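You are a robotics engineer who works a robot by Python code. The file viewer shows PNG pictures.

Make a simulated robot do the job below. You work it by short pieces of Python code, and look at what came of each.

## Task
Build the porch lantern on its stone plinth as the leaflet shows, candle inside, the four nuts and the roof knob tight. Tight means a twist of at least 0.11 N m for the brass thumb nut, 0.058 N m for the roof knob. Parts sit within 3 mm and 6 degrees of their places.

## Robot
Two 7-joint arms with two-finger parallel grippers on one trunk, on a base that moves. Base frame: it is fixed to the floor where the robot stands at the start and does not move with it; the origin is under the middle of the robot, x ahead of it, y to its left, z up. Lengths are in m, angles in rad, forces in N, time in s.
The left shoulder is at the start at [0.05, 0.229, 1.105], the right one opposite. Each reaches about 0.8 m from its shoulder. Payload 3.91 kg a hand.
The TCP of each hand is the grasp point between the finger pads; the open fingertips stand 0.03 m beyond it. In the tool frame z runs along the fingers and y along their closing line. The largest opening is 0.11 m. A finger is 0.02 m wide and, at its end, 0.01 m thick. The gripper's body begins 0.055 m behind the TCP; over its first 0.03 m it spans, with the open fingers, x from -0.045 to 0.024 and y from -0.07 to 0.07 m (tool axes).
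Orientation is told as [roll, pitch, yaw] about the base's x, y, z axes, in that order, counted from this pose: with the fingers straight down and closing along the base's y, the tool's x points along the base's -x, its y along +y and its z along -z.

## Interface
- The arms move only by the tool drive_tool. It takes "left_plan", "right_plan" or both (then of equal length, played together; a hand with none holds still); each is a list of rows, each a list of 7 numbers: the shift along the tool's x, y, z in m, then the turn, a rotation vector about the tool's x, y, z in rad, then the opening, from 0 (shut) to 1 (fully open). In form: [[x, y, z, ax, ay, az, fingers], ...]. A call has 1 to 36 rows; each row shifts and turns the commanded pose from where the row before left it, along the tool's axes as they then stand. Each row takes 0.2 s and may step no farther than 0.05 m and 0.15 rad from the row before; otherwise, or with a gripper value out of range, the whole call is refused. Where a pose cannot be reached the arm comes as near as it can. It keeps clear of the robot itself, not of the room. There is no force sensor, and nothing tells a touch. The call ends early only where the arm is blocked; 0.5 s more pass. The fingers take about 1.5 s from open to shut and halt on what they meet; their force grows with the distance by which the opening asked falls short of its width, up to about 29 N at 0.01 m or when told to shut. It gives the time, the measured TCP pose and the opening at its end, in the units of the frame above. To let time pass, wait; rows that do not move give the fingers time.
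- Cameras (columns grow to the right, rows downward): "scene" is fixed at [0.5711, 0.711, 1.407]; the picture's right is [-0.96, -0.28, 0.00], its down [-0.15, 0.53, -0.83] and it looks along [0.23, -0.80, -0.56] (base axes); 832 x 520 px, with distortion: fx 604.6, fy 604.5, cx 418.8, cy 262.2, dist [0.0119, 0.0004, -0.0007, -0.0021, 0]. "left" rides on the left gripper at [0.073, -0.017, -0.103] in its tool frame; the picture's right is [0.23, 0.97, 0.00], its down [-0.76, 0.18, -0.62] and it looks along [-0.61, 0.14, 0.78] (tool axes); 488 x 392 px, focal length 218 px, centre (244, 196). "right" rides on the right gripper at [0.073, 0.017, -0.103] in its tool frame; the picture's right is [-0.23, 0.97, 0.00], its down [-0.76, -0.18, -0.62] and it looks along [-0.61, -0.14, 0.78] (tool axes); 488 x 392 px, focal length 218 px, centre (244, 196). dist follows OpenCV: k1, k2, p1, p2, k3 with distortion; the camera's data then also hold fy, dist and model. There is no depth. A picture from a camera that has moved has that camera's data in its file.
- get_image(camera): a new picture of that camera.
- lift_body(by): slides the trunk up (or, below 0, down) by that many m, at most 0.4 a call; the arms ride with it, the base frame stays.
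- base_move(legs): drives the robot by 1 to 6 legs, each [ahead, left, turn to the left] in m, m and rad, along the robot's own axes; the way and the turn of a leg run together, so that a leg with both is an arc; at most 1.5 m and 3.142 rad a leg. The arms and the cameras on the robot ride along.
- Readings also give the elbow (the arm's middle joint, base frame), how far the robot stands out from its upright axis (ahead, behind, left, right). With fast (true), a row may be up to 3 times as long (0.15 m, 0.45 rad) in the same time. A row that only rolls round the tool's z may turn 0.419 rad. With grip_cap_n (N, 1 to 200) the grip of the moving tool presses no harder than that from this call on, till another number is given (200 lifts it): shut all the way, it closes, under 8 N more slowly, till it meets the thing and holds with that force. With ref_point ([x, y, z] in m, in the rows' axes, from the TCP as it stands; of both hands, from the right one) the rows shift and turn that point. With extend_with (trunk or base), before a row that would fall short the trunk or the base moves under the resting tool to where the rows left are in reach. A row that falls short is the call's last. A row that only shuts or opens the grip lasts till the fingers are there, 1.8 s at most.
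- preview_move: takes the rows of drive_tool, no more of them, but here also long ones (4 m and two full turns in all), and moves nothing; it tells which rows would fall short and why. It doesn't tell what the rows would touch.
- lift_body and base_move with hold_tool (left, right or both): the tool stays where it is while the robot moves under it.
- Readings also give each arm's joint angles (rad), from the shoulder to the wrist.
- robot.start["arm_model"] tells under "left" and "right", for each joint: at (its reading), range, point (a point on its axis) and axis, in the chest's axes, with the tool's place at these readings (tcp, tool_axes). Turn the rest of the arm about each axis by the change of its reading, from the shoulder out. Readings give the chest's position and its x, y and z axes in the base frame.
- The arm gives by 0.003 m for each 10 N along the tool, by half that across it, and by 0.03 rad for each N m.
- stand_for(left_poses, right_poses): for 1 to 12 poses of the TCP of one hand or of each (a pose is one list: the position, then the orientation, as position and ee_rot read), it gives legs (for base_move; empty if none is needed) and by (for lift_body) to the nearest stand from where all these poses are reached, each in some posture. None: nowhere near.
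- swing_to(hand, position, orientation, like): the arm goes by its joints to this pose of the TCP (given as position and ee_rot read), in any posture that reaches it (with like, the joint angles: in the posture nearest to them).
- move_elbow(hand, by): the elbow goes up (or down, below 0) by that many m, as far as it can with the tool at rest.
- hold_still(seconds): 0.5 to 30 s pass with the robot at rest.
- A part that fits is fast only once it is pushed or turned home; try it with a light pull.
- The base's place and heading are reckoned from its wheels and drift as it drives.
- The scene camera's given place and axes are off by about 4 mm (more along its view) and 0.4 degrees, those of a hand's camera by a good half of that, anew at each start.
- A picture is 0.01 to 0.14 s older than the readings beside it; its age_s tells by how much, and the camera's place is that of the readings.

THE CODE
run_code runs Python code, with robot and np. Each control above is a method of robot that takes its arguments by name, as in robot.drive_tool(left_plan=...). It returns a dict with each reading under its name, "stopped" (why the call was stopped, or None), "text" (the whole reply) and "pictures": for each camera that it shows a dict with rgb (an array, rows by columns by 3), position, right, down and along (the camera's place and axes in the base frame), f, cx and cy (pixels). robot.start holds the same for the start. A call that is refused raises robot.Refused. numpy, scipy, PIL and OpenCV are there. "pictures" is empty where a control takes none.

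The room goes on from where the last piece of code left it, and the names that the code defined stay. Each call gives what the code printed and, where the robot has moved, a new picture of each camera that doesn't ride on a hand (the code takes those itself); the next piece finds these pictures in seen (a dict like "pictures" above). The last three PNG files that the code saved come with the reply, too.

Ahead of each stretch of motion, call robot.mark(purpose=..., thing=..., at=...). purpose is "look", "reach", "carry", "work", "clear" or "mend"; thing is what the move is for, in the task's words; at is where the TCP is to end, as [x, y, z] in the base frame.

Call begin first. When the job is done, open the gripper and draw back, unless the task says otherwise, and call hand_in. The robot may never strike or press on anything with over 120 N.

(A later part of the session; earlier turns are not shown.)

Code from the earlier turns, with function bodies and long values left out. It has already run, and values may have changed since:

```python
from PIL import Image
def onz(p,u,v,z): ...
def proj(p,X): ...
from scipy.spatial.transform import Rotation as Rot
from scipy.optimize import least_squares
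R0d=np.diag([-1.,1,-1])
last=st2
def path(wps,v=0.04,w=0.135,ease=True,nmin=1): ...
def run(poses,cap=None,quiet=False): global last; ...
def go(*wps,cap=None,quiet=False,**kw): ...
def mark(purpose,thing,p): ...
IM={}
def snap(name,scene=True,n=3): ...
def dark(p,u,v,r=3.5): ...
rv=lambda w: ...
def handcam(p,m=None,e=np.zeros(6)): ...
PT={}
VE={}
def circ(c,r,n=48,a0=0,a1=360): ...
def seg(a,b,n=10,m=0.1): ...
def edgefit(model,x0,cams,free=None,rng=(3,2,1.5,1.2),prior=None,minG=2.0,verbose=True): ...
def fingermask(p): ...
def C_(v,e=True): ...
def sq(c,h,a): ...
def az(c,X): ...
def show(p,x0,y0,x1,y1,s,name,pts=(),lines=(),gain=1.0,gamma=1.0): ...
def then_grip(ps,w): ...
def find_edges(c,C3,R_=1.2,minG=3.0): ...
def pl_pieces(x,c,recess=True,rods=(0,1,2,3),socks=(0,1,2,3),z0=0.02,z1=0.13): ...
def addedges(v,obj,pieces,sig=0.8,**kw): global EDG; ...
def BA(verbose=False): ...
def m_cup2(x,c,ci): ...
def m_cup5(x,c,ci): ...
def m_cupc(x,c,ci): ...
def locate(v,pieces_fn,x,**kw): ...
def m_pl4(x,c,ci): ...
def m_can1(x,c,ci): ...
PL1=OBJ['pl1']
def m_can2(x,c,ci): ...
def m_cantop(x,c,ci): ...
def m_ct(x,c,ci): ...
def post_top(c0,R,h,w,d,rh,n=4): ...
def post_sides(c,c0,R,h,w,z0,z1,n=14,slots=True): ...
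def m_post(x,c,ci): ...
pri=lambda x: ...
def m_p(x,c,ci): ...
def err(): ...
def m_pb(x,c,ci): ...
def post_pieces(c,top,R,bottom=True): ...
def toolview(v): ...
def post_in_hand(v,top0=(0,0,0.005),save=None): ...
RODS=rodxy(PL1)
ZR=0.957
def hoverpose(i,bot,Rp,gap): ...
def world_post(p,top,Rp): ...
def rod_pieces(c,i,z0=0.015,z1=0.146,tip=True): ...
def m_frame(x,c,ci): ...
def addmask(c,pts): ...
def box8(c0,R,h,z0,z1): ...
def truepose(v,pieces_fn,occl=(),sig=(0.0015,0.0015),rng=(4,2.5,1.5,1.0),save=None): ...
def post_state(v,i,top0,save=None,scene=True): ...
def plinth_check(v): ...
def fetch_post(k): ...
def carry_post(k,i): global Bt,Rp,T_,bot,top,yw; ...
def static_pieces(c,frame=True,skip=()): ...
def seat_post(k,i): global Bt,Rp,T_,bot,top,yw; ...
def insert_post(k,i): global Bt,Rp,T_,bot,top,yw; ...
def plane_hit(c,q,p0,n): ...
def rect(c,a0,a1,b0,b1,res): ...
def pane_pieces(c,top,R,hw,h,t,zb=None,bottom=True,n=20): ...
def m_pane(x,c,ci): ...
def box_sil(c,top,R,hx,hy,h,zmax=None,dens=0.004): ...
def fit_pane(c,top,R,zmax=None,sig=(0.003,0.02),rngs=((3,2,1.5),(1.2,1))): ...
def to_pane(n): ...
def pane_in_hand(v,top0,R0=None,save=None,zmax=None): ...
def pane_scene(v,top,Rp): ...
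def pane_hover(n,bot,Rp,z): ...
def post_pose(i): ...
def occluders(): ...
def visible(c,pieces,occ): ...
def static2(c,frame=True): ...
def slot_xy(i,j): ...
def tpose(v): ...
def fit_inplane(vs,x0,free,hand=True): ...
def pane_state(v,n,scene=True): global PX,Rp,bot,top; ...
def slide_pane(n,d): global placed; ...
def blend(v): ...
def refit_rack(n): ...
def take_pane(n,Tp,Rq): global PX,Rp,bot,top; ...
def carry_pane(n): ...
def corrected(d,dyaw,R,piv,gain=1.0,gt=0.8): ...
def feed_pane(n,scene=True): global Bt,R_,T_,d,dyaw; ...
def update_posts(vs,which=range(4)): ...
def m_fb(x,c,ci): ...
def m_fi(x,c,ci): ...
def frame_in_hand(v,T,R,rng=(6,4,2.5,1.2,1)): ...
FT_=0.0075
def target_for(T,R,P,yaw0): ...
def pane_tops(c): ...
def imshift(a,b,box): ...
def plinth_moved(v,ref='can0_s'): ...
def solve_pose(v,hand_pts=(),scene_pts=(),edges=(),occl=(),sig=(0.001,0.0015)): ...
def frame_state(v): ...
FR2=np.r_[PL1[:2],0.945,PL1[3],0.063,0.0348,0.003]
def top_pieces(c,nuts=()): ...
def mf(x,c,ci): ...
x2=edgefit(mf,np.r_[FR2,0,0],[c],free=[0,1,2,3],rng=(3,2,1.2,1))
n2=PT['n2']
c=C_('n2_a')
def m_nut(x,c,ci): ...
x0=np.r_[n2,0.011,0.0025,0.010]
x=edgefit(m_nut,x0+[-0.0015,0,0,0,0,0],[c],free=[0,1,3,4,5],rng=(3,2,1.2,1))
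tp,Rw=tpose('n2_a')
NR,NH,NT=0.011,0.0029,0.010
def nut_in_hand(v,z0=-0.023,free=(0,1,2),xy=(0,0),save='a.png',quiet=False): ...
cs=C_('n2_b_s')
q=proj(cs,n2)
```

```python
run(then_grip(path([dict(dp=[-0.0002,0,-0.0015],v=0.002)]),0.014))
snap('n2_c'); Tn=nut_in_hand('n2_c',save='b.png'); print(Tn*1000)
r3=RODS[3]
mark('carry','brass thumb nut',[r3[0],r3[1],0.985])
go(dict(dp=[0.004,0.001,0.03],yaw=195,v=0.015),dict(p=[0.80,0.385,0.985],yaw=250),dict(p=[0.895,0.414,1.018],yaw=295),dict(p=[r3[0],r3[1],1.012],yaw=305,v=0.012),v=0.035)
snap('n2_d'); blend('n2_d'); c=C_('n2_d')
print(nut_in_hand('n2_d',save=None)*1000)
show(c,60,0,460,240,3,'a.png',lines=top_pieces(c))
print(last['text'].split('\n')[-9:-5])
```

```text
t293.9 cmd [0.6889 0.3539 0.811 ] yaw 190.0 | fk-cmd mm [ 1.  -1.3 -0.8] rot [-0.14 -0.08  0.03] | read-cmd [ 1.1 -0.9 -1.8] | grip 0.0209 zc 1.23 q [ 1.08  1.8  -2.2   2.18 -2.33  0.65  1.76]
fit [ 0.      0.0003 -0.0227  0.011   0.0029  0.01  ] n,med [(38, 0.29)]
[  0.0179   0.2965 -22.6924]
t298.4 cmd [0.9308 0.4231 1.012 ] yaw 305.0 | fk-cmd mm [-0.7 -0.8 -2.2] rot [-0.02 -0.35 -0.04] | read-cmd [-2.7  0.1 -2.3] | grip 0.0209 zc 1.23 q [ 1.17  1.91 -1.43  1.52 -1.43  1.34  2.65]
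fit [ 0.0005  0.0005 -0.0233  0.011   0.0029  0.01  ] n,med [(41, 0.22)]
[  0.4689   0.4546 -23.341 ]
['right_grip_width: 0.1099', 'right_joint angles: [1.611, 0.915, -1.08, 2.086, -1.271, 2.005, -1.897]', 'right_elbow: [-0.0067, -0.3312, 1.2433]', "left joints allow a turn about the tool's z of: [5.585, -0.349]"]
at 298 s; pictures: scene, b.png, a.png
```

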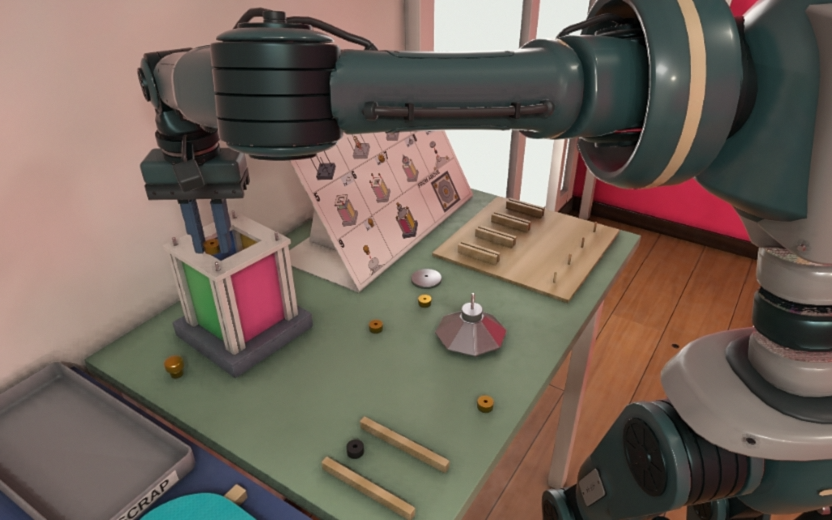

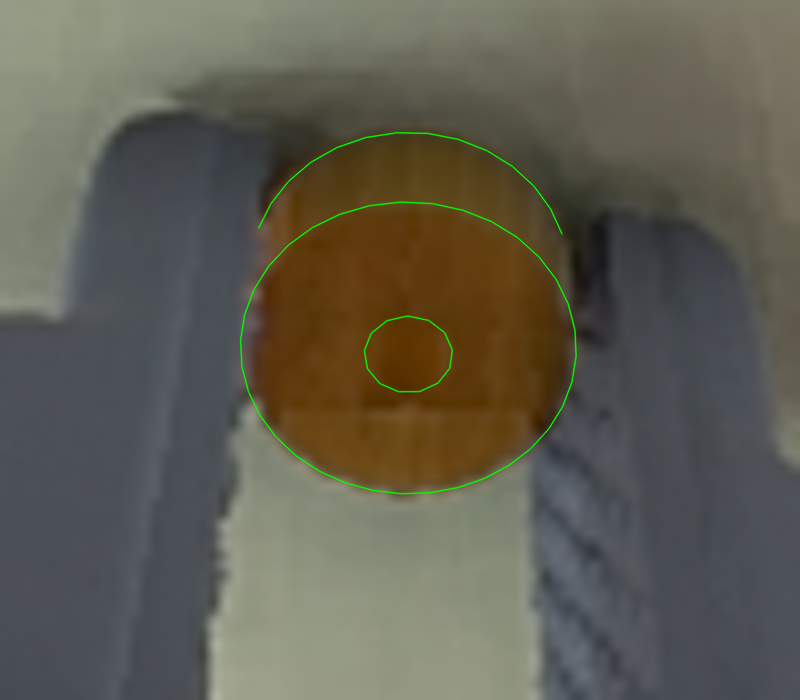

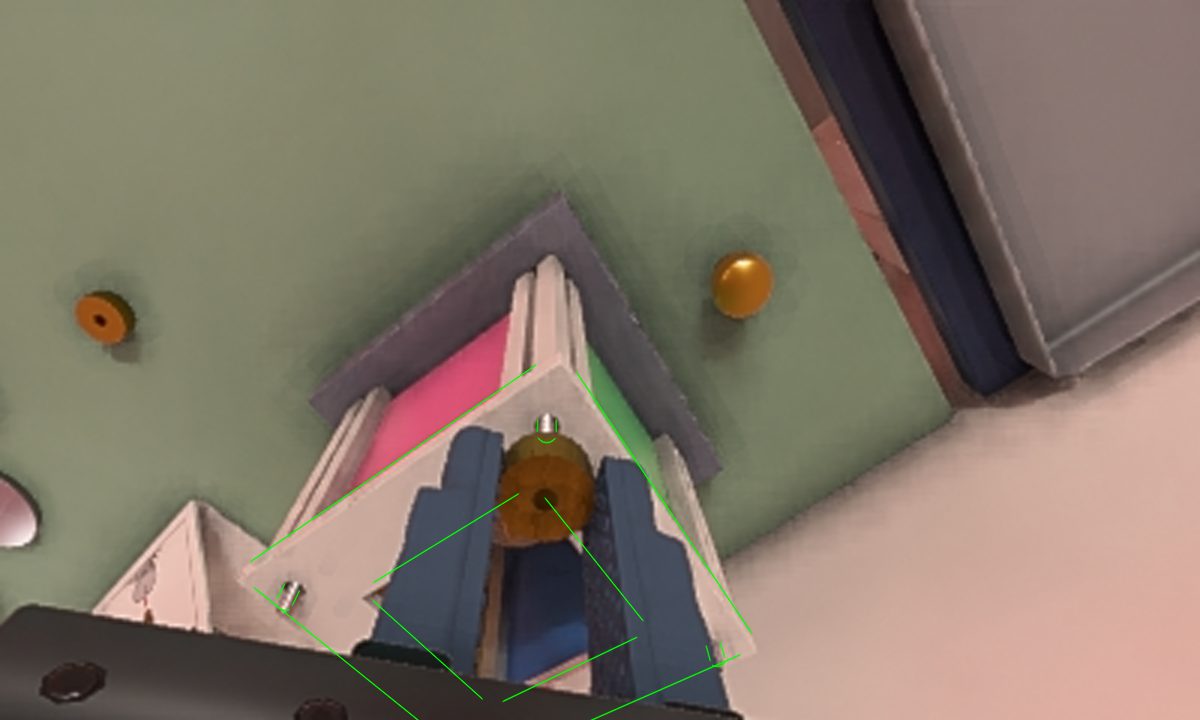

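```python
def cyl_pts(T,R,r,z0,z1,n=16):
    a=np.linspace(0,2*np.pi,n,endpoint=False); P=np.c_[r*np.cos(a),r*np.sin(a)]
    return np.vstack([np.c_[P,np.full(n,z0)],np.c_[P,np.full(n,z1)]])@R.T+T
DONE_N=[]
def lantern_edges(c,skip=()):
    L=m_frame(FR2,c,0)[:8]
    # keep only outline pieces: outer edges that face away or both; inner edges as they are
    for i in range(4):
        if i in DONE_N: L+=[circ(np.r_[RODS[i][:2],FR2[2]+NT],NR,24)]
        elif i not in skip: L+=rod_pieces(c,i,FR2[2]-RODS[i][2]+0.003,ZR-RODS[i][2]-0.002,False)
    so=sq(PL1[:3]-[0,0,0.0],0.075,PL1[3])
    return L
def nut_state(v,i,Tn,pts=('n3',),save=True):
    blend(v); tp,Rw=tpose(v); c=C_(v); T=tp+Rw@Tn
    occ=[cyl_pts(T,Rw,NR+0.0015,0.001,-NT-0.001)]
    hp=[]
    for k in pts:
        q=proj(c,PT[k])
        if 8<q[0]<480 and 8<q[1]<200 and not c['mask'][int(q[1]),int(q[0])]: hp.append((PT[k],3.5))
    tp,Rw=solve_pose(v,hp,[],lantern_edges(c),occ)
    T=tp+Rw@Tn; B=T-Rw[:,2]*NT; d=np.r_[RODS[i][:2]-B[:2],0]
    print('nut bottom off',np.round(-d[:2]*1000,1),'above tip %.1f mm'%((B[2]-ZR)*1000),'above frame %.1f'%((B[2]-FR2[2])*1000),'tilt',np.round(np.degrees(np.cross([0,0,1],Rw[:,2]))[:2],2))
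    if save:
        c=C_(v); show(c,120,90,360,240,5,'a.png',lines=lantern_edges(c)+[(k,1) for k in m_nut(np.r_[T,NR,NH,NT],c,0)],gamma=0.8)
        cs=C_(v+'_s'); q=proj(cs,T); show(cs,q[0]-35,q[1]-25,q[0]+35,q[1]+40,12,'b.png',lines=[(k,1) for k in m_nut(np.r_[T,NR,NH,NT],cs,0)]+[circ(np.r_[RODS[i][:2],ZR-0.001],0.0025,20)],gamma=0.8)
    return d,B,Rw
Tn=np.array([0.0002,0.0003,-0.0228])
d,B,Rw=nut_state('n2_d',3,Tn)
```

```text
hand pts [-0.06 -1.25] scene pts [] edges 66 0.18
 true-cmd [ 1.1 -0.5 -4.1] [-0.01  0.25  0.02]
nut bottom off [ 1.4 -0.5] above tip 18.1 mm above frame 30.5 tilt [-0.01  0.25]
at 298 s; pictures: a.png, b.png
```

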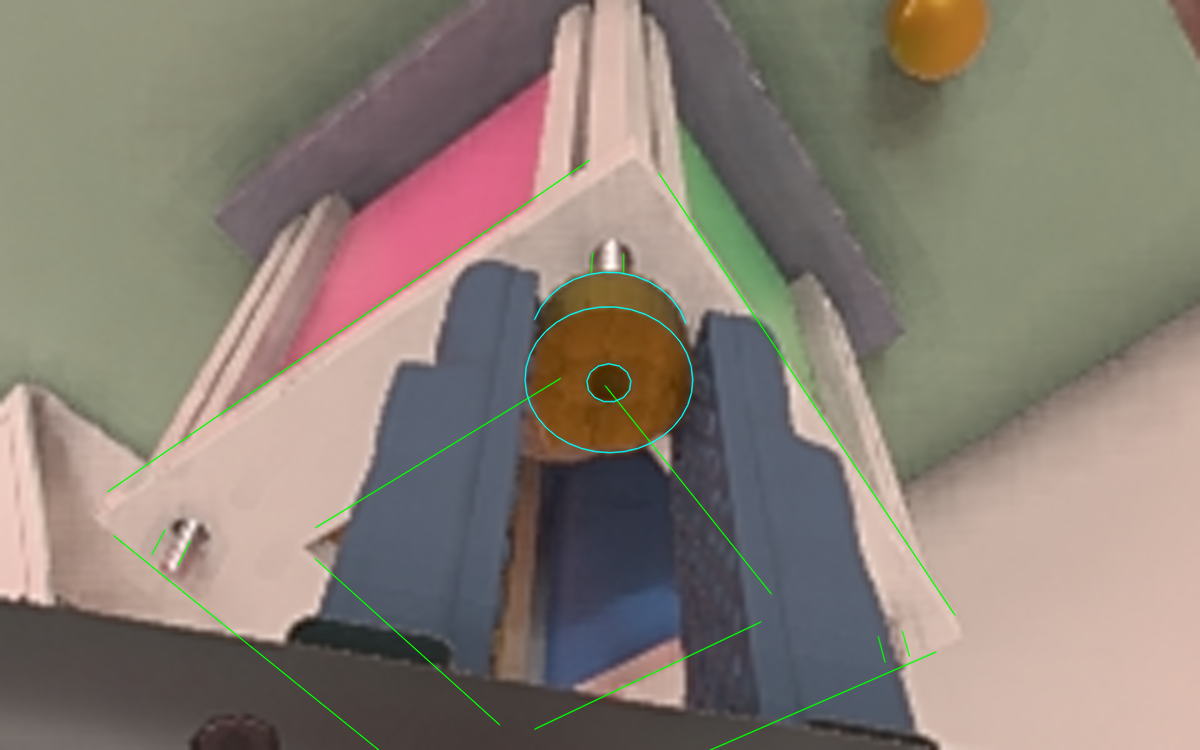

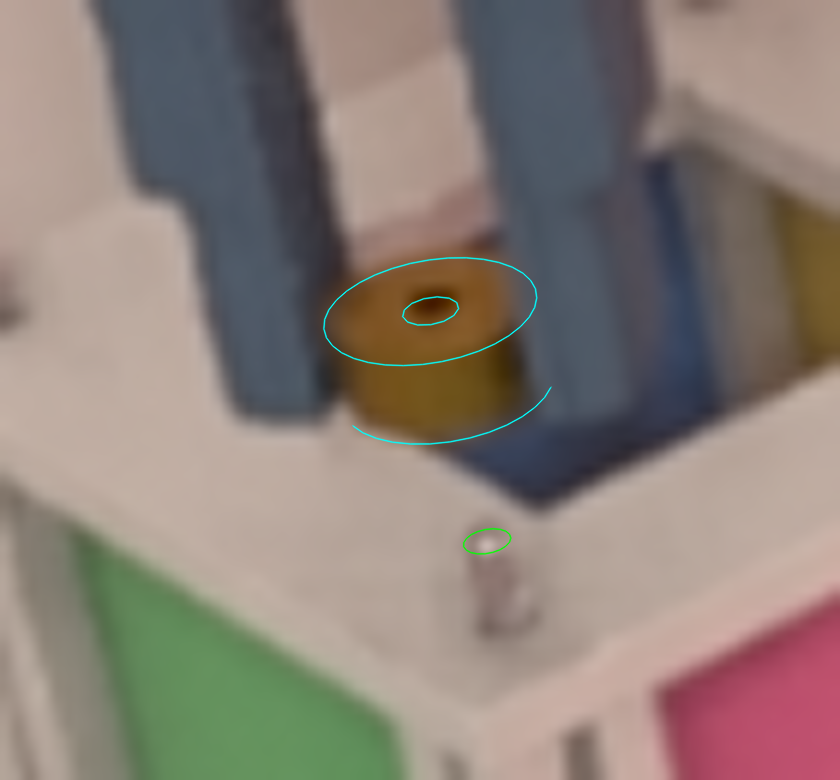

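```python
def frame_sil(c,x=None,ft=FT_,inner=True):
    x=FR2 if x is None else x; L=[]; cp=c['position']
    so=sq(x[:3],x[4],x[3]); si=sq(x[:3],x[5],x[3])
    for j in range(4):
        for S,sg,n in((so,1,22),(si,-1,12)):
            if sg<0 and not inner: continue
            m=(np.array(S[j])+np.array(S[j+1]))/2; nrm=(m-x[:3])*sg; nrm[2]=0; nrm/=np.linalg.norm(nrm)
            dist=(cp-m)@nrm
            s=seg(S[j],S[j+1],n,.12)
            if dist>0.0: s=s-[0,0,ft]
            L.append(s)
    return L
def plinth_sil(c):
    L=[]; cp=c['position']; so=sq(PL1[:3],0.075,PL1[3])
    for j in range(4):
        m=(np.array(so[j])+np.array(so[j+1]))/2; nrm=(m-PL1[:3]); nrm[2]=0; nrm/=np.linalg.norm(nrm)
        if (cp-m)@nrm>-0.02: L.append(seg(so[j],so[j+1],14,.1))
    return L
def lantern_edges(c,skip=()):
    L=frame_sil(c)
    for i in range(4):
        if i in DONE_N: L+=[circ(np.r_[RODS[i][:2],FR2[2]+NT],NR,24)]
        elif i not in skip: L+=rod_pieces(c,i,FR2[2]-RODS[i][2]+0.003,ZR-RODS[i][2]-0.002,False)
    return L
d,B,Rw=nut_state('n2_d',3,Tn)
```

```text
hand pts [-0.13 -0.88] scene pts [] edges 60 0.14
 true-cmd [ 0.6  1.2 -1.2] [ 0.01 -0.05 -0.08]
nut bottom off [1.  1.2] above tip 21.0 mm above frame 33.4 tilt [ 0.01 -0.05]
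at 298 s; pictures: a.png, b.png
```

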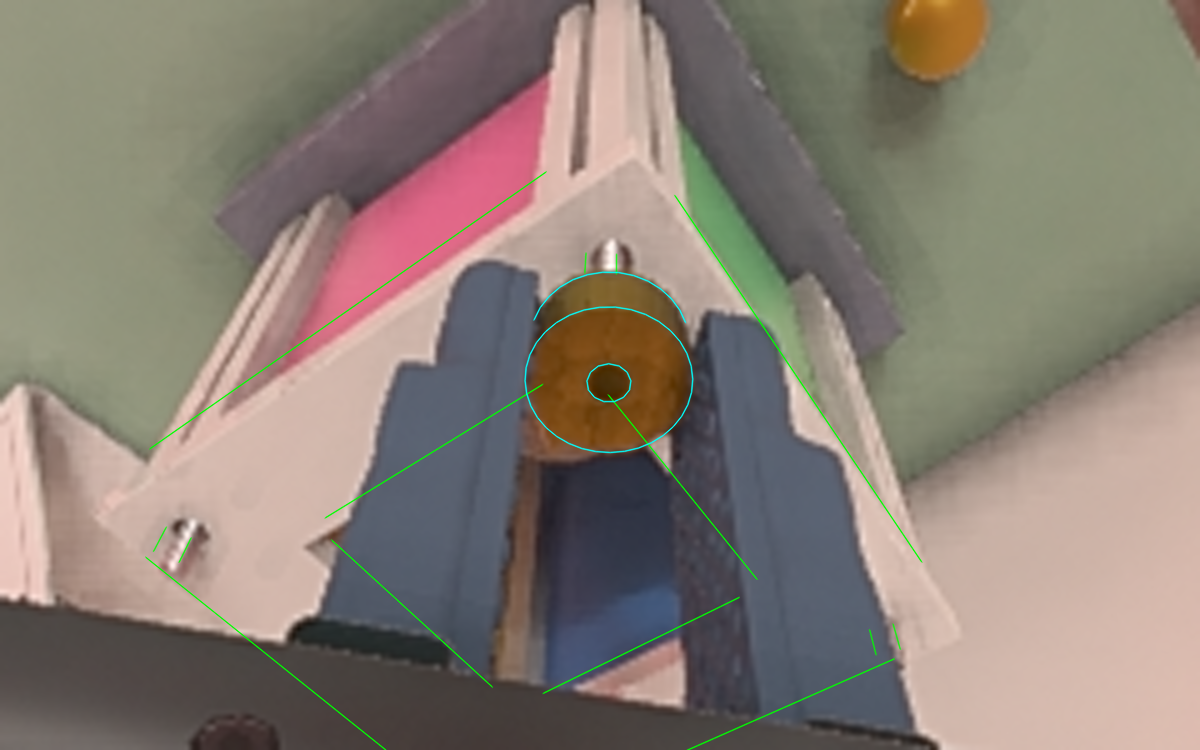

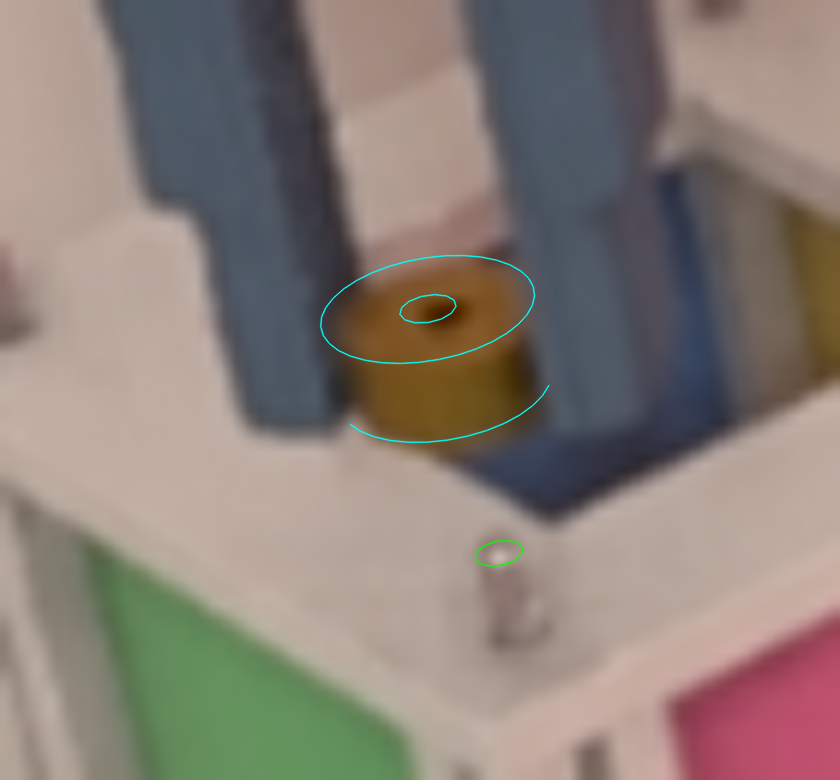

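```python
v='n2_d'; blend(v); c=C_(v); tp,Rw=tpose(v); T=tp+Rw@Tn
addmask(c,cyl_pts(T,Rw,NR+0.0015,0.001,-NT-0.001))
L=frame_sil(c)+plinth_sil(c)
for k in L:
    ok,E,N=find_edges(c,k,4); r=((E-proj(c,k))*N).sum(1); print(np.round(proj(c,k).mean(0)),np.round(N.mean(0),1),np.round(r[ok],1))
a=show(c,60,40,360,240,4,None,lines=L+[circ(PT['n3'],0.011,24)])
Image.fromarray(a).save('a.png')
Image.fromarray((c['mask']*255).astype(np.uint8)).save('b.png')
```

```text
[283. 167.] [ 0.8 -0.6] [-1.3 -0.4  0.5  1.5 -2.1 -2.1 -2.  -2.1 -2.1  0.1]
[258. 187.] [ 0.8 -0.6] []
[189. 152.] [-0.6 -0.8] [-0.6 -3.2 -3.1 -3.  -3.  -3.  -2.9 -2.9 -2.8 -2.8 -2.9 -2.7 -2.6 -2.6 -2.7 -2.7 -2.7  2.2 -1.4  1.5 -0.4]
[207. 179.] [-0.5 -0.9] []
[183. 227.] [-0.6  0.8] [-2.8  0.1  1.8  1.6  3.4]
[204. 212.] [-0.7  0.7] []
[263. 237.] [0.4 0.9] []
[249. 218.] [0.4 0.9] [1.8 1.8 1.8 1.8 1.7]
[277. 113.] [ 0.9 -0.5] [-0.1 -1.1 -0.5 -0.  -0.2 -0.1 -0.4 -0.7 -0.7 -0.2 -0.2 -2.2 -0.8 -1.4]
[202. 100.] [-0.6 -0.8] [ 1.2 -1.2  1.  -2.2  0.7 -1.8 -2.2  1.1  0.9  0.8 -1.  -2.1 -2.1  3.8]
at 298 s; pictures: a.png, b.png
```

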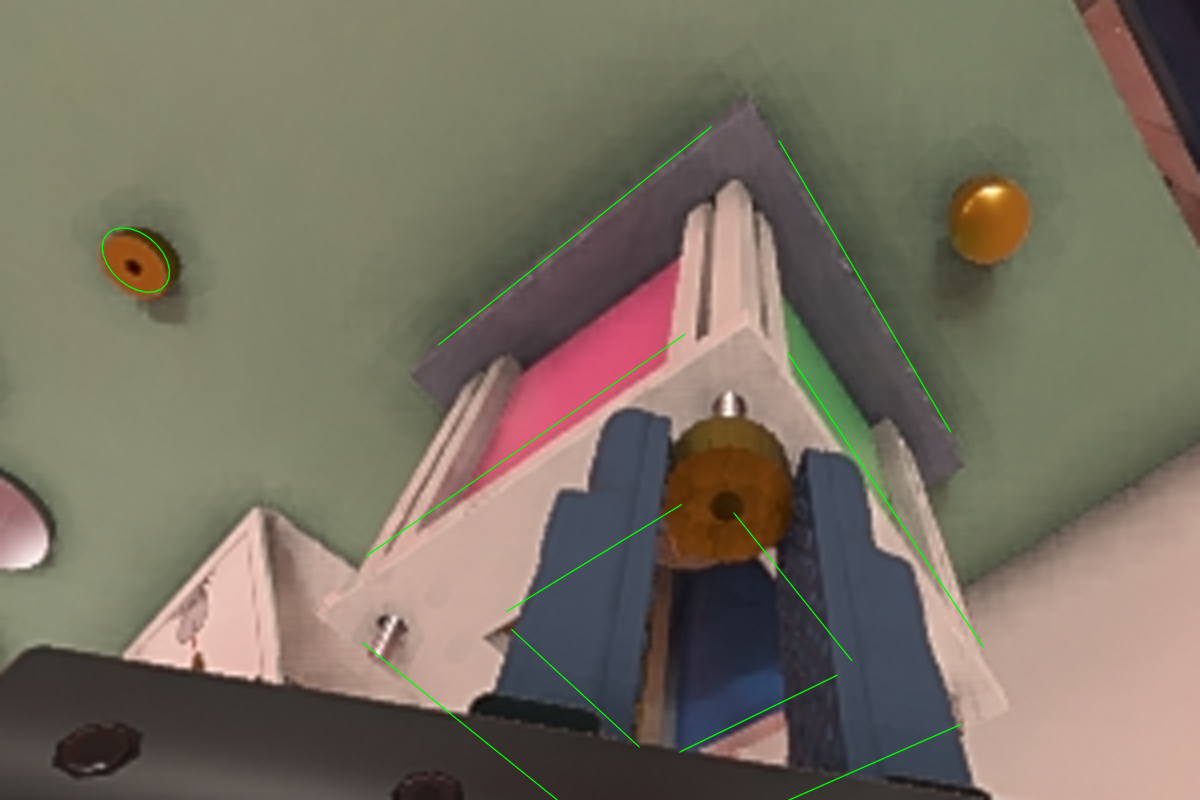

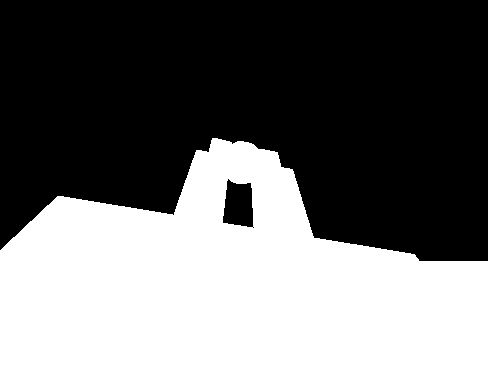

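```python
def solve2(v,edges_fn,hand_pts=(),scene_pts=(),occl=(),sig=(0.0015,0.002),rng=(4.5,3.5,2.5,1.5,1.0),ws=1.5,quiet=False):
    p=IM[v]; blend(v); e0=VE[v].copy(); e=e0.copy(); cs=C_(v+'_s') if scene_pts else None
    def tp_(e): return p['tp']+e[:3],rv(e[3:])@p['tR']@R0d.T
    c=C_(v)
    for o in occl: addmask(c,o)
    edges=edges_fn(c)
    ho=[(X,np.array(dark(p,*proj(c,X),r))) for X,r in hand_pts]
    so=[(X,np.array(dark(cs,*proj(cs,tp_(e)[0]+tp_(e)[1]@X),r))) for X,r in scene_pts]
    for it,R_ in enumerate(rng):
        cc=handcam(p,e=e); cc['mask']=c['mask']; D=[(k,)+find_edges(cc,k,R_,6.0) for k in edges]
        X=np.vstack([d[0][d[1]] for d in D]);E=np.vstack([d[2][d[1]] for d in D]);N=np.vstack([d[3][d[1]] for d in D])
        def f(e,out=False):
            cc=handcam(p,e=e); t,Rw=tp_(e)
            r=[np.ravel([(proj(cc,Xp)-q)*1.5 for Xp,q in ho]),np.ravel([(proj(cs,t+Rw@Xp)-q)*ws for Xp,q in so]),((proj(cc,X)-E)*N).sum(1)*0.6,0.3*(e-e0)[:3]/sig[0],0.3*(e-e0)[3:]/sig[1]]
            if out: print(' hand pts',np.round(r[0]/1.5,2),'scene pts',np.round(r[1]/ws,2),'edges',len(r[2]),np.round(np.median(np.abs(r[2]))/0.6,2))
            return np.concatenate(r)
        e=least_squares(f,e,x_scale=1e-3,loss='cauchy',f_scale=max(0.4,R_*0.4)).x
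    VE[v]=e; t,Rw=tp_(e)
    if not quiet: f(e,True); print(' true-cmd',np.round((t-p['cmd']['p'])*1000,1),np.round(np.degrees(Rot.from_matrix(Rw@R0d@p['cmd']['R'].T).as_rotvec()),2))
    return t,Rw
def nut_state(v,i,Tn,pts=('n3',),save=True,sc=False,rods=False):
    blend(v); tp,Rw=tpose(v); c=C_(v); T=tp+Rw@Tn
    occ=[cyl_pts(T,Rw,NR+0.0015,0.001,-NT-0.001)]
    hp=[]
    for k in pts:
        q=proj(c,PT[k])
        if 8<q[0]<480 and 8<q[1]<230 and not c['mask'][int(q[1]),int(q[0])]: hp.append((PT[k],3.5))
    fn=lantern_edges if rods else (lambda c:frame_sil(c)+[circ(np.r_[RODS[j][:2],FR2[2]+NT],NR,24) for j in DONE_N])
    tp,Rw=solve2(v,fn,hp,[(Tn,2.6)] if sc else [],occ)
    T=tp+Rw@Tn; B=T-Rw[:,2]*NT; d=np.r_[RODS[i][:2]-B[:2],0]
    print('nut bottom off',np.round(-d[:2]*1000,1),'above tip %.1f mm'%((B[2]-ZR)*1000),'above frame %.1f'%((B[2]-FR2[2])*1000),'tilt',np.round(np.degrees(np.cross([0,0,1],Rw[:,2]))[:2],2))
    if save:
        c=C_(v); show(c,120,90,360,240,5,'a.png',lines=lantern_edges(c)+[(k,1) for k in m_nut(np.r_[T,NR,NH,NT],c,0)],gamma=0.8)
        cs=C_(v+'_s'); q=proj(cs,T); show(cs,q[0]-35,q[1]-25,q[0]+35,q[1]+40,12,'b.png',lines=[(k,1) for k in m_nut(np.r_[T,NR,NH,NT],cs,0)]+[circ(np.r_[RODS[i][:2],ZR-0.001],0.0025,20)],gamma=0.8)
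    return d,B,Rw
d,B,Rw=nut_state('n2_d',3,Tn,save=False)
d,B,Rw=nut_state('n2_d',3,Tn,sc=True)
```

```text
hand pts [0.09 0.01] scene pts [] edges 31 0.15
 true-cmd [-2.7  1.4 -1.8] [ 0.01 -0.51  0.04]
nut bottom off [-2.   1.4] above tip 20.4 mm above frame 32.8 tilt [ 0.01 -0.51]
 hand pts [0.15 0.06] scene pts [0.16 0.42] edges 32 0.17
 true-cmd [-2.8  1.5 -1.4] [ 0.04 -0.51  0.05]
nut bottom off [-2.1  1.5] above tip 20.8 mm above frame 33.2 tilt [ 0.04 -0.51]
at 298 s; pictures: a.png, b.png
```

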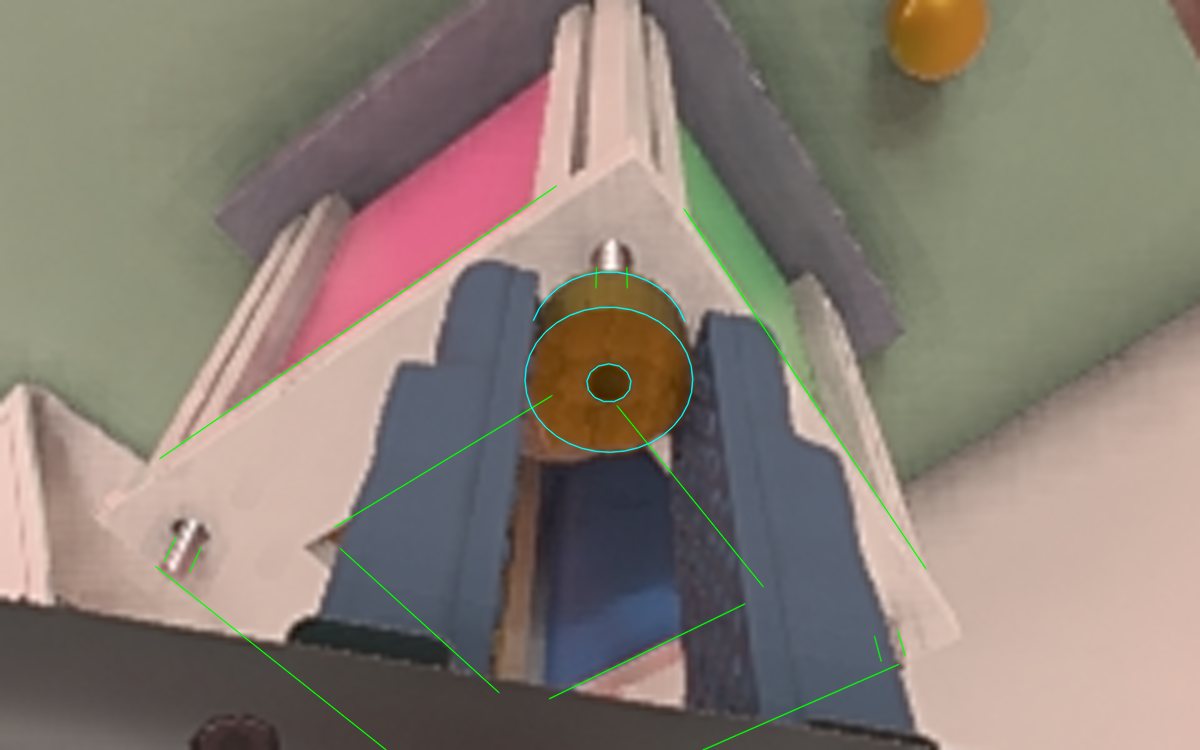

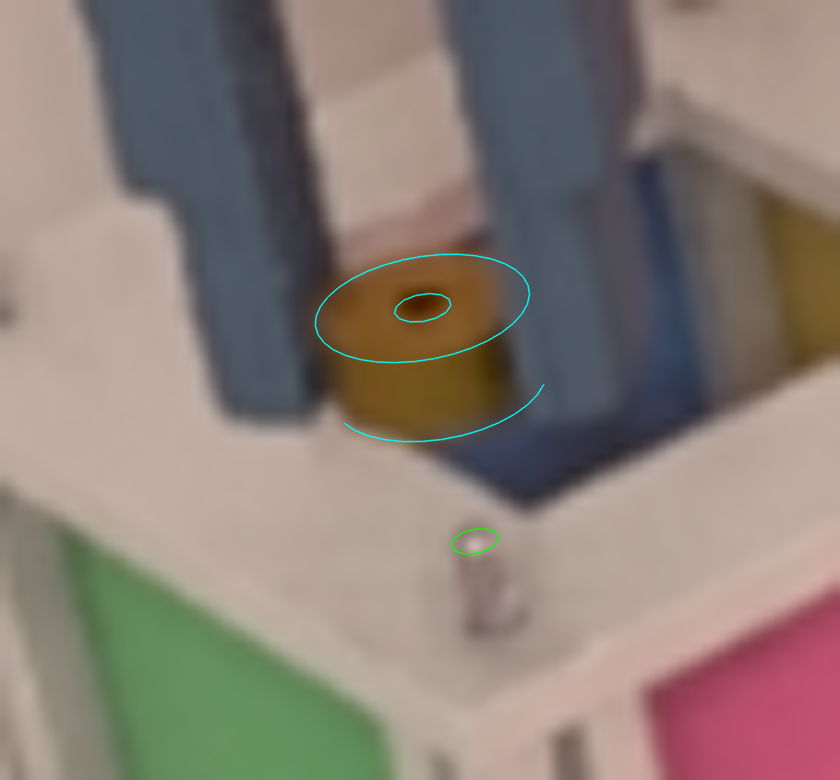

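```python
go(dict(dp=[d[0]*0.9,d[1]*0.9,-(B[2]-ZR-0.003)],tilt=(0,0.25),v=0.004))
snap('n2_e'); d,B,Rw=nut_state('n2_e',3,Tn,save=False); d,B,Rw=nut_state('n2_e',3,Tn,sc=True)
```

```text
t300.0 cmd [0.9327 0.4217 0.9942] yaw 305.0 | fk-cmd mm [ 0.   0.9 -2.7] rot [-0.25 -0.25 -0.04] | read-cmd [-2.2  0.2 -2.5] | grip 0.0209 zc 1.23 q [ 1.15  1.88 -1.47  1.5  -1.41  1.29  2.64]
 hand pts [-0.03  0.14] scene pts [] edges 22 0.11
 true-cmd [-1.2  2.4 -4.2] [-0.24 -0.12  0.04]
nut bottom off [1.  0.9] above tip 0.2 mm above frame 12.6 tilt [-0.24  0.13]
 hand pts [0.05 0.11] scene pts [0.04 0.17] edges 22 0.19
 true-cmd [-2.1  3.3 -1.5] [-0.13 -0.44  0.08]
nut bottom off [0.3 1.8] above tip 2.9 mm above frame 15.3 tilt [-0.13 -0.19]
at 300 s; pictures: scene, a.png, b.png
```

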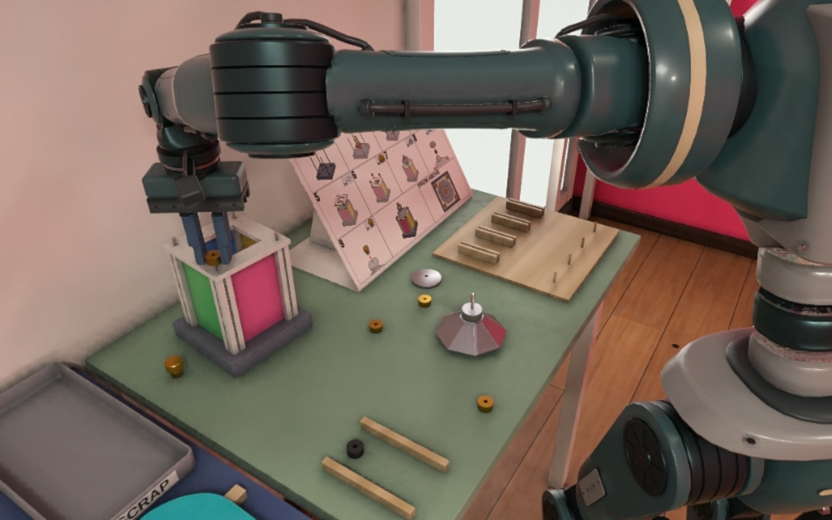

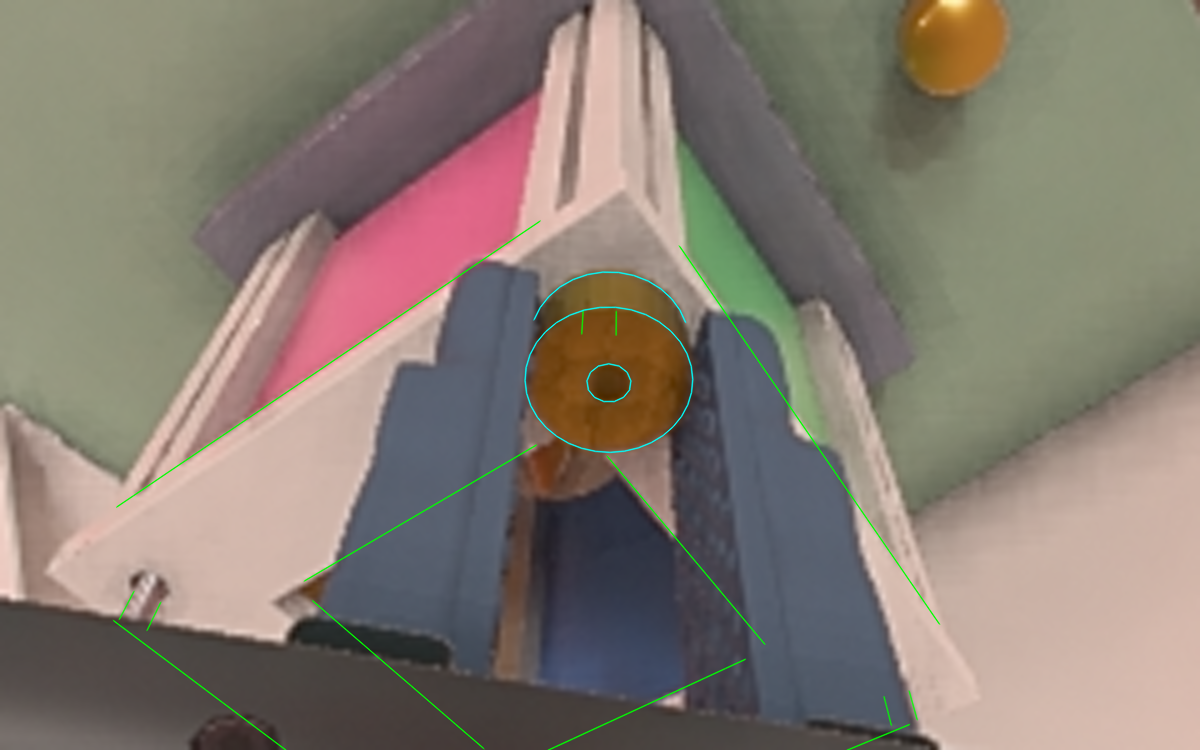

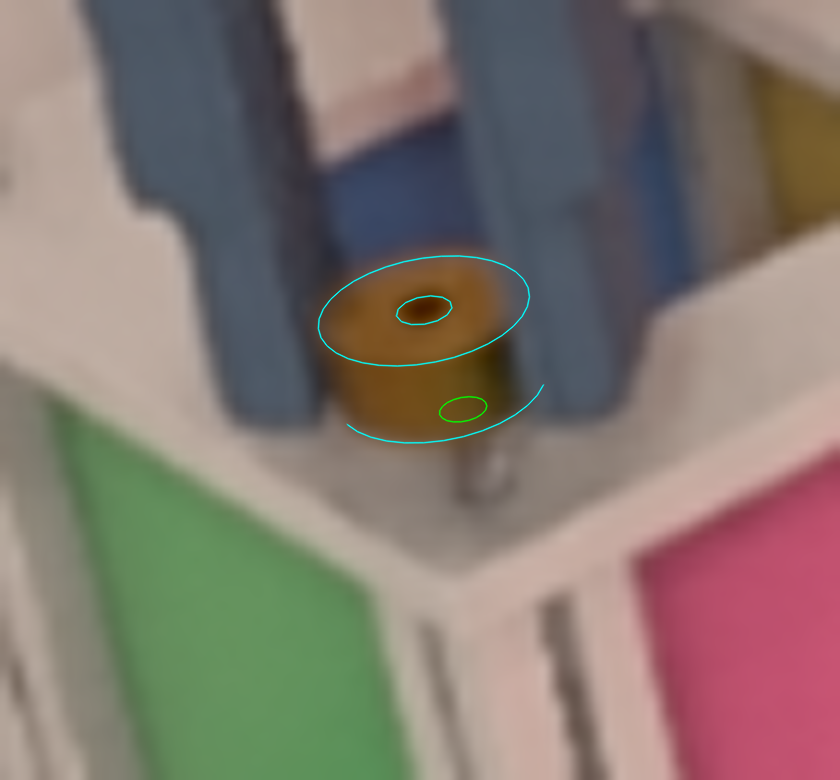

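```python
go(dict(dp=[d[0],d[1],-0.0015],v=0.001))
snap('n2_f'); d,B,Rw=nut_state('n2_f',3,Tn,sc=True)
```

```text
t301.1 cmd [0.9324 0.4199 0.9927] yaw 305.0 | fk-cmd mm [ 0.5  0.7 -2.5] rot [-0.21 -0.15 -0.03] | read-cmd [-0.   2.2 -2.1] | grip 0.0209 zc 1.23 q [ 1.15  1.88 -1.47  1.5  -1.42  1.28  2.64]
 hand pts [0.03 0.12] scene pts [0.08 0.08] edges 23 0.17
 true-cmd [-1.5  2.6 -1.3] [-0.14 -0.5   0.04]
nut bottom off [ 0.6 -0.6] above tip 1.6 mm above frame 14.0 tilt [-0.14 -0.25]
at 301 s; pictures: scene, a.png, b.png
```

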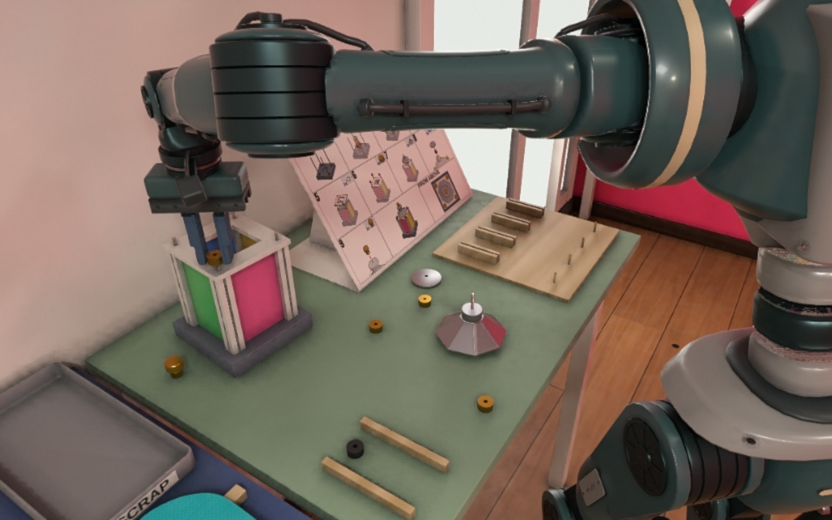

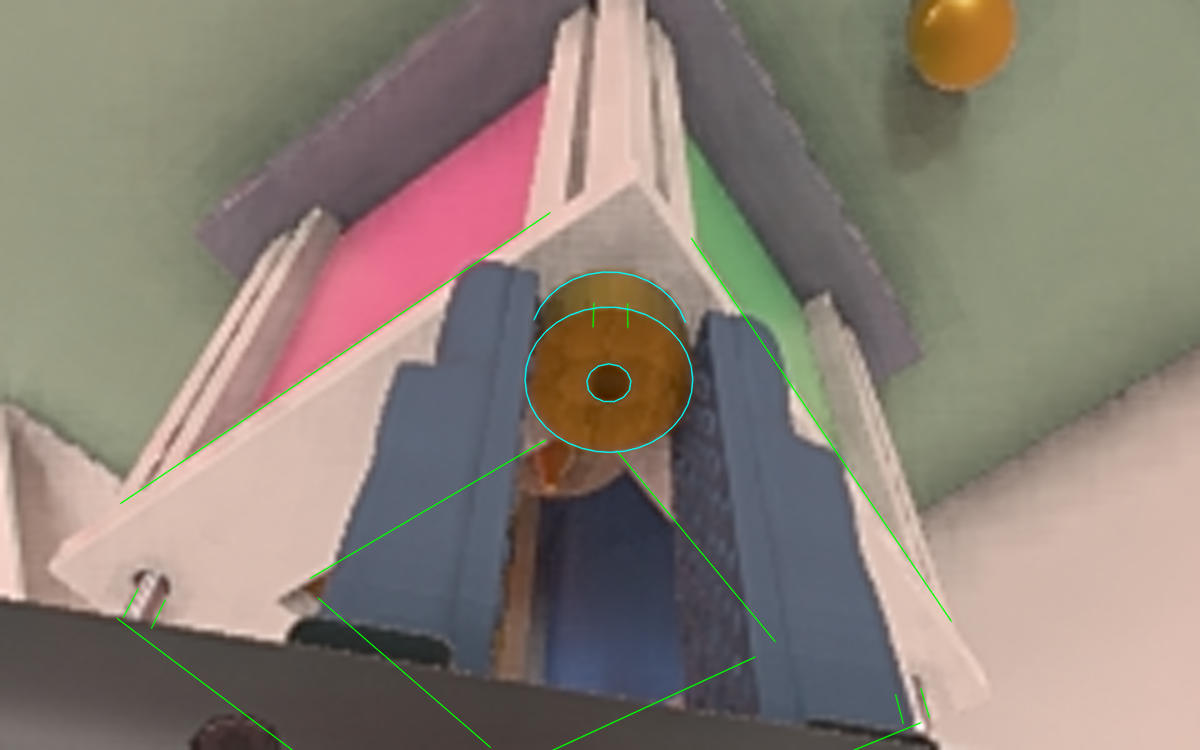

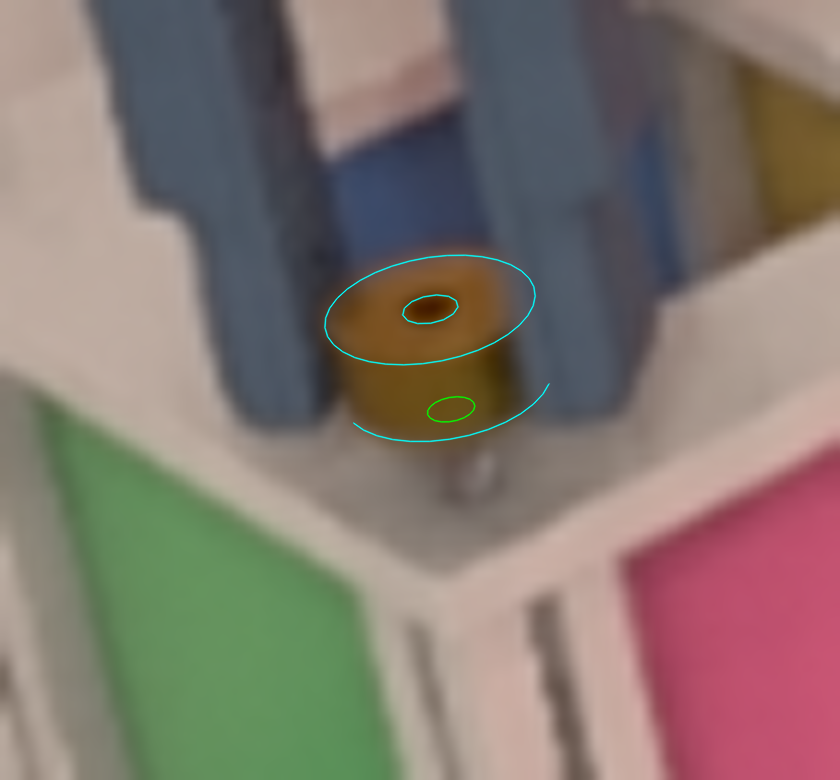

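```python
go(dict(dp=[-0.0004,0.0004,-0.005],v=0.001))
snap('n2_g'); print(nut_in_hand('n2_g',save=None)*1000); d,B,Rw=nut_state('n2_g',3,Tn,sc=True)
```

```text
t303.0 cmd [0.932  0.4203 0.9877] yaw 305.0 | fk-cmd mm [-1.  -0.5 -4.5] rot [-0.28 -0.08 -0.1 ] | read-cmd [ 1.7 -0.1 -3.5] | grip 0.0209 zc 1.23 q [ 1.18  1.87 -1.5   1.5  -1.42  1.28  2.64]
fit [ 0.0008  0.0005 -0.024   0.011   0.0029  0.01  ] n,med [(43, 0.25)]
[  0.8322   0.5059 -24.0297]
 hand pts [0.02 0.13] scene pts [0.03 0.22] edges 22 0.19
 true-cmd [-0.9  2.2 -2.2] [-0.18 -0.47  0.01]
nut bottom off [ 0.7 -0.7] above tip -4.3 mm above frame 8.1 tilt [-0.18 -0.22]
at 303 s; pictures: scene, a.png, b.png
```

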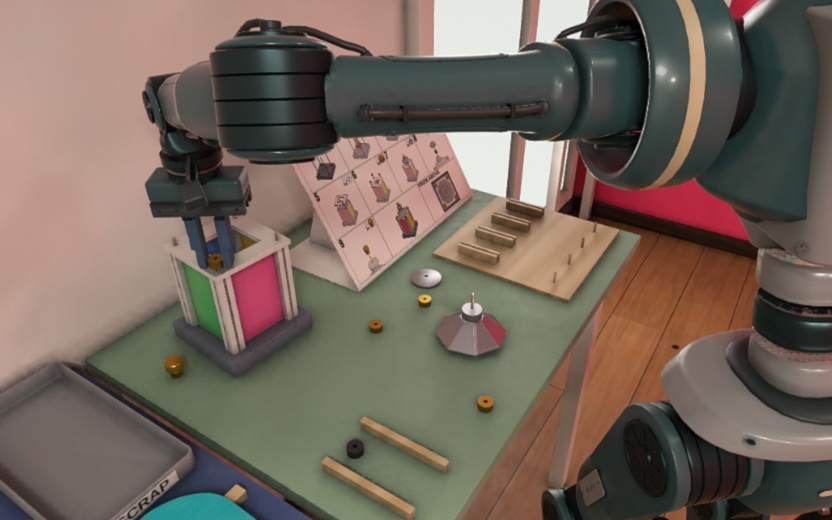

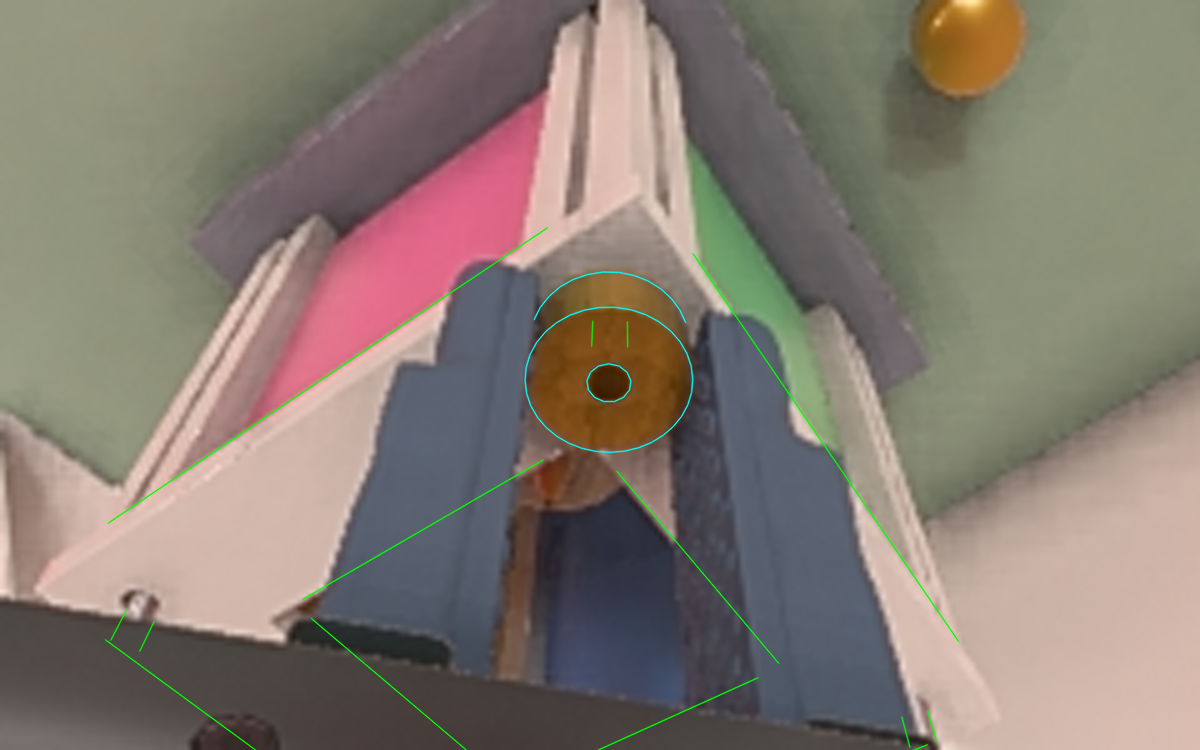

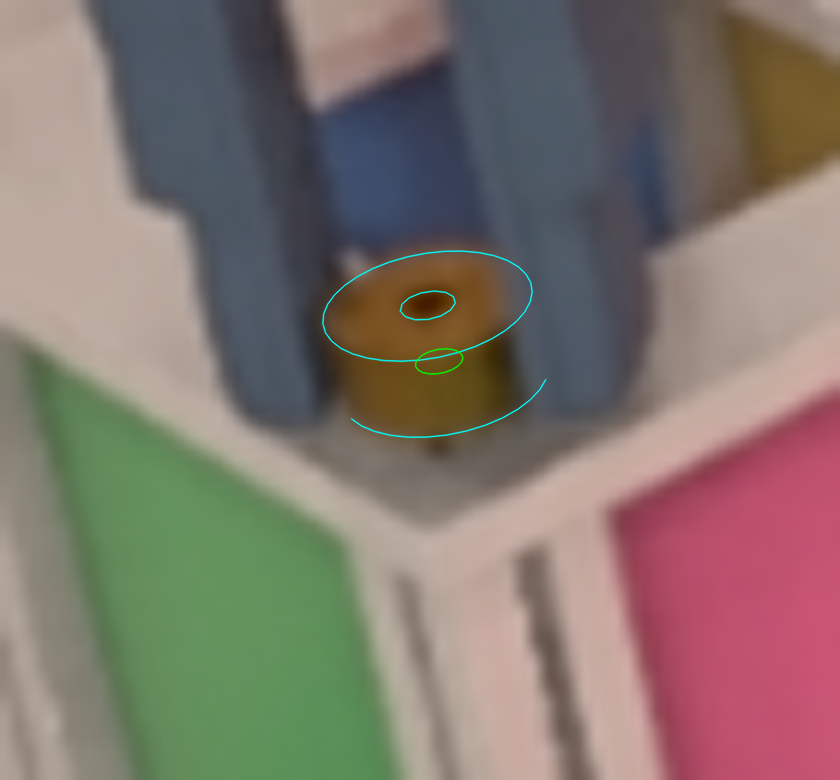

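```python
go(dict(dp=[-0.0003,0.0003,-0.004],v=0.001))
snap('n2_h'); print(nut_in_hand('n2_h',save=None)*1000); d,B,Rw=nut_state('n2_h',3,Tn,sc=True)
```

```text
t304.2 cmd [0.9317 0.4206 0.9837] yaw 305.0 | fk-cmd mm [-1.4 -0.  -3. ] rot [-0.24 -0.23  0.  ] | read-cmd [-0.2  1.7 -1.5] | grip 0.0209 zc 1.23 q [ 1.18  1.88 -1.51  1.5  -1.42  1.27  2.65]
fit [ 0.0011  0.0005 -0.0242  0.011   0.0029  0.01  ] n,med [(44, 0.22)]
[  1.0954   0.507  -24.24  ]
 hand pts [0.04 0.18] scene pts [0.45 1.09] edges 22 0.17
 true-cmd [-0.7  1.5 -2.8] [-0.17 -0.26  0.04]
nut bottom off [ 0.6 -1.1] above tip -8.9 mm above frame 3.5 tilt [-0.17 -0.01]
at 304 s; pictures: scene, a.png, b.png
```

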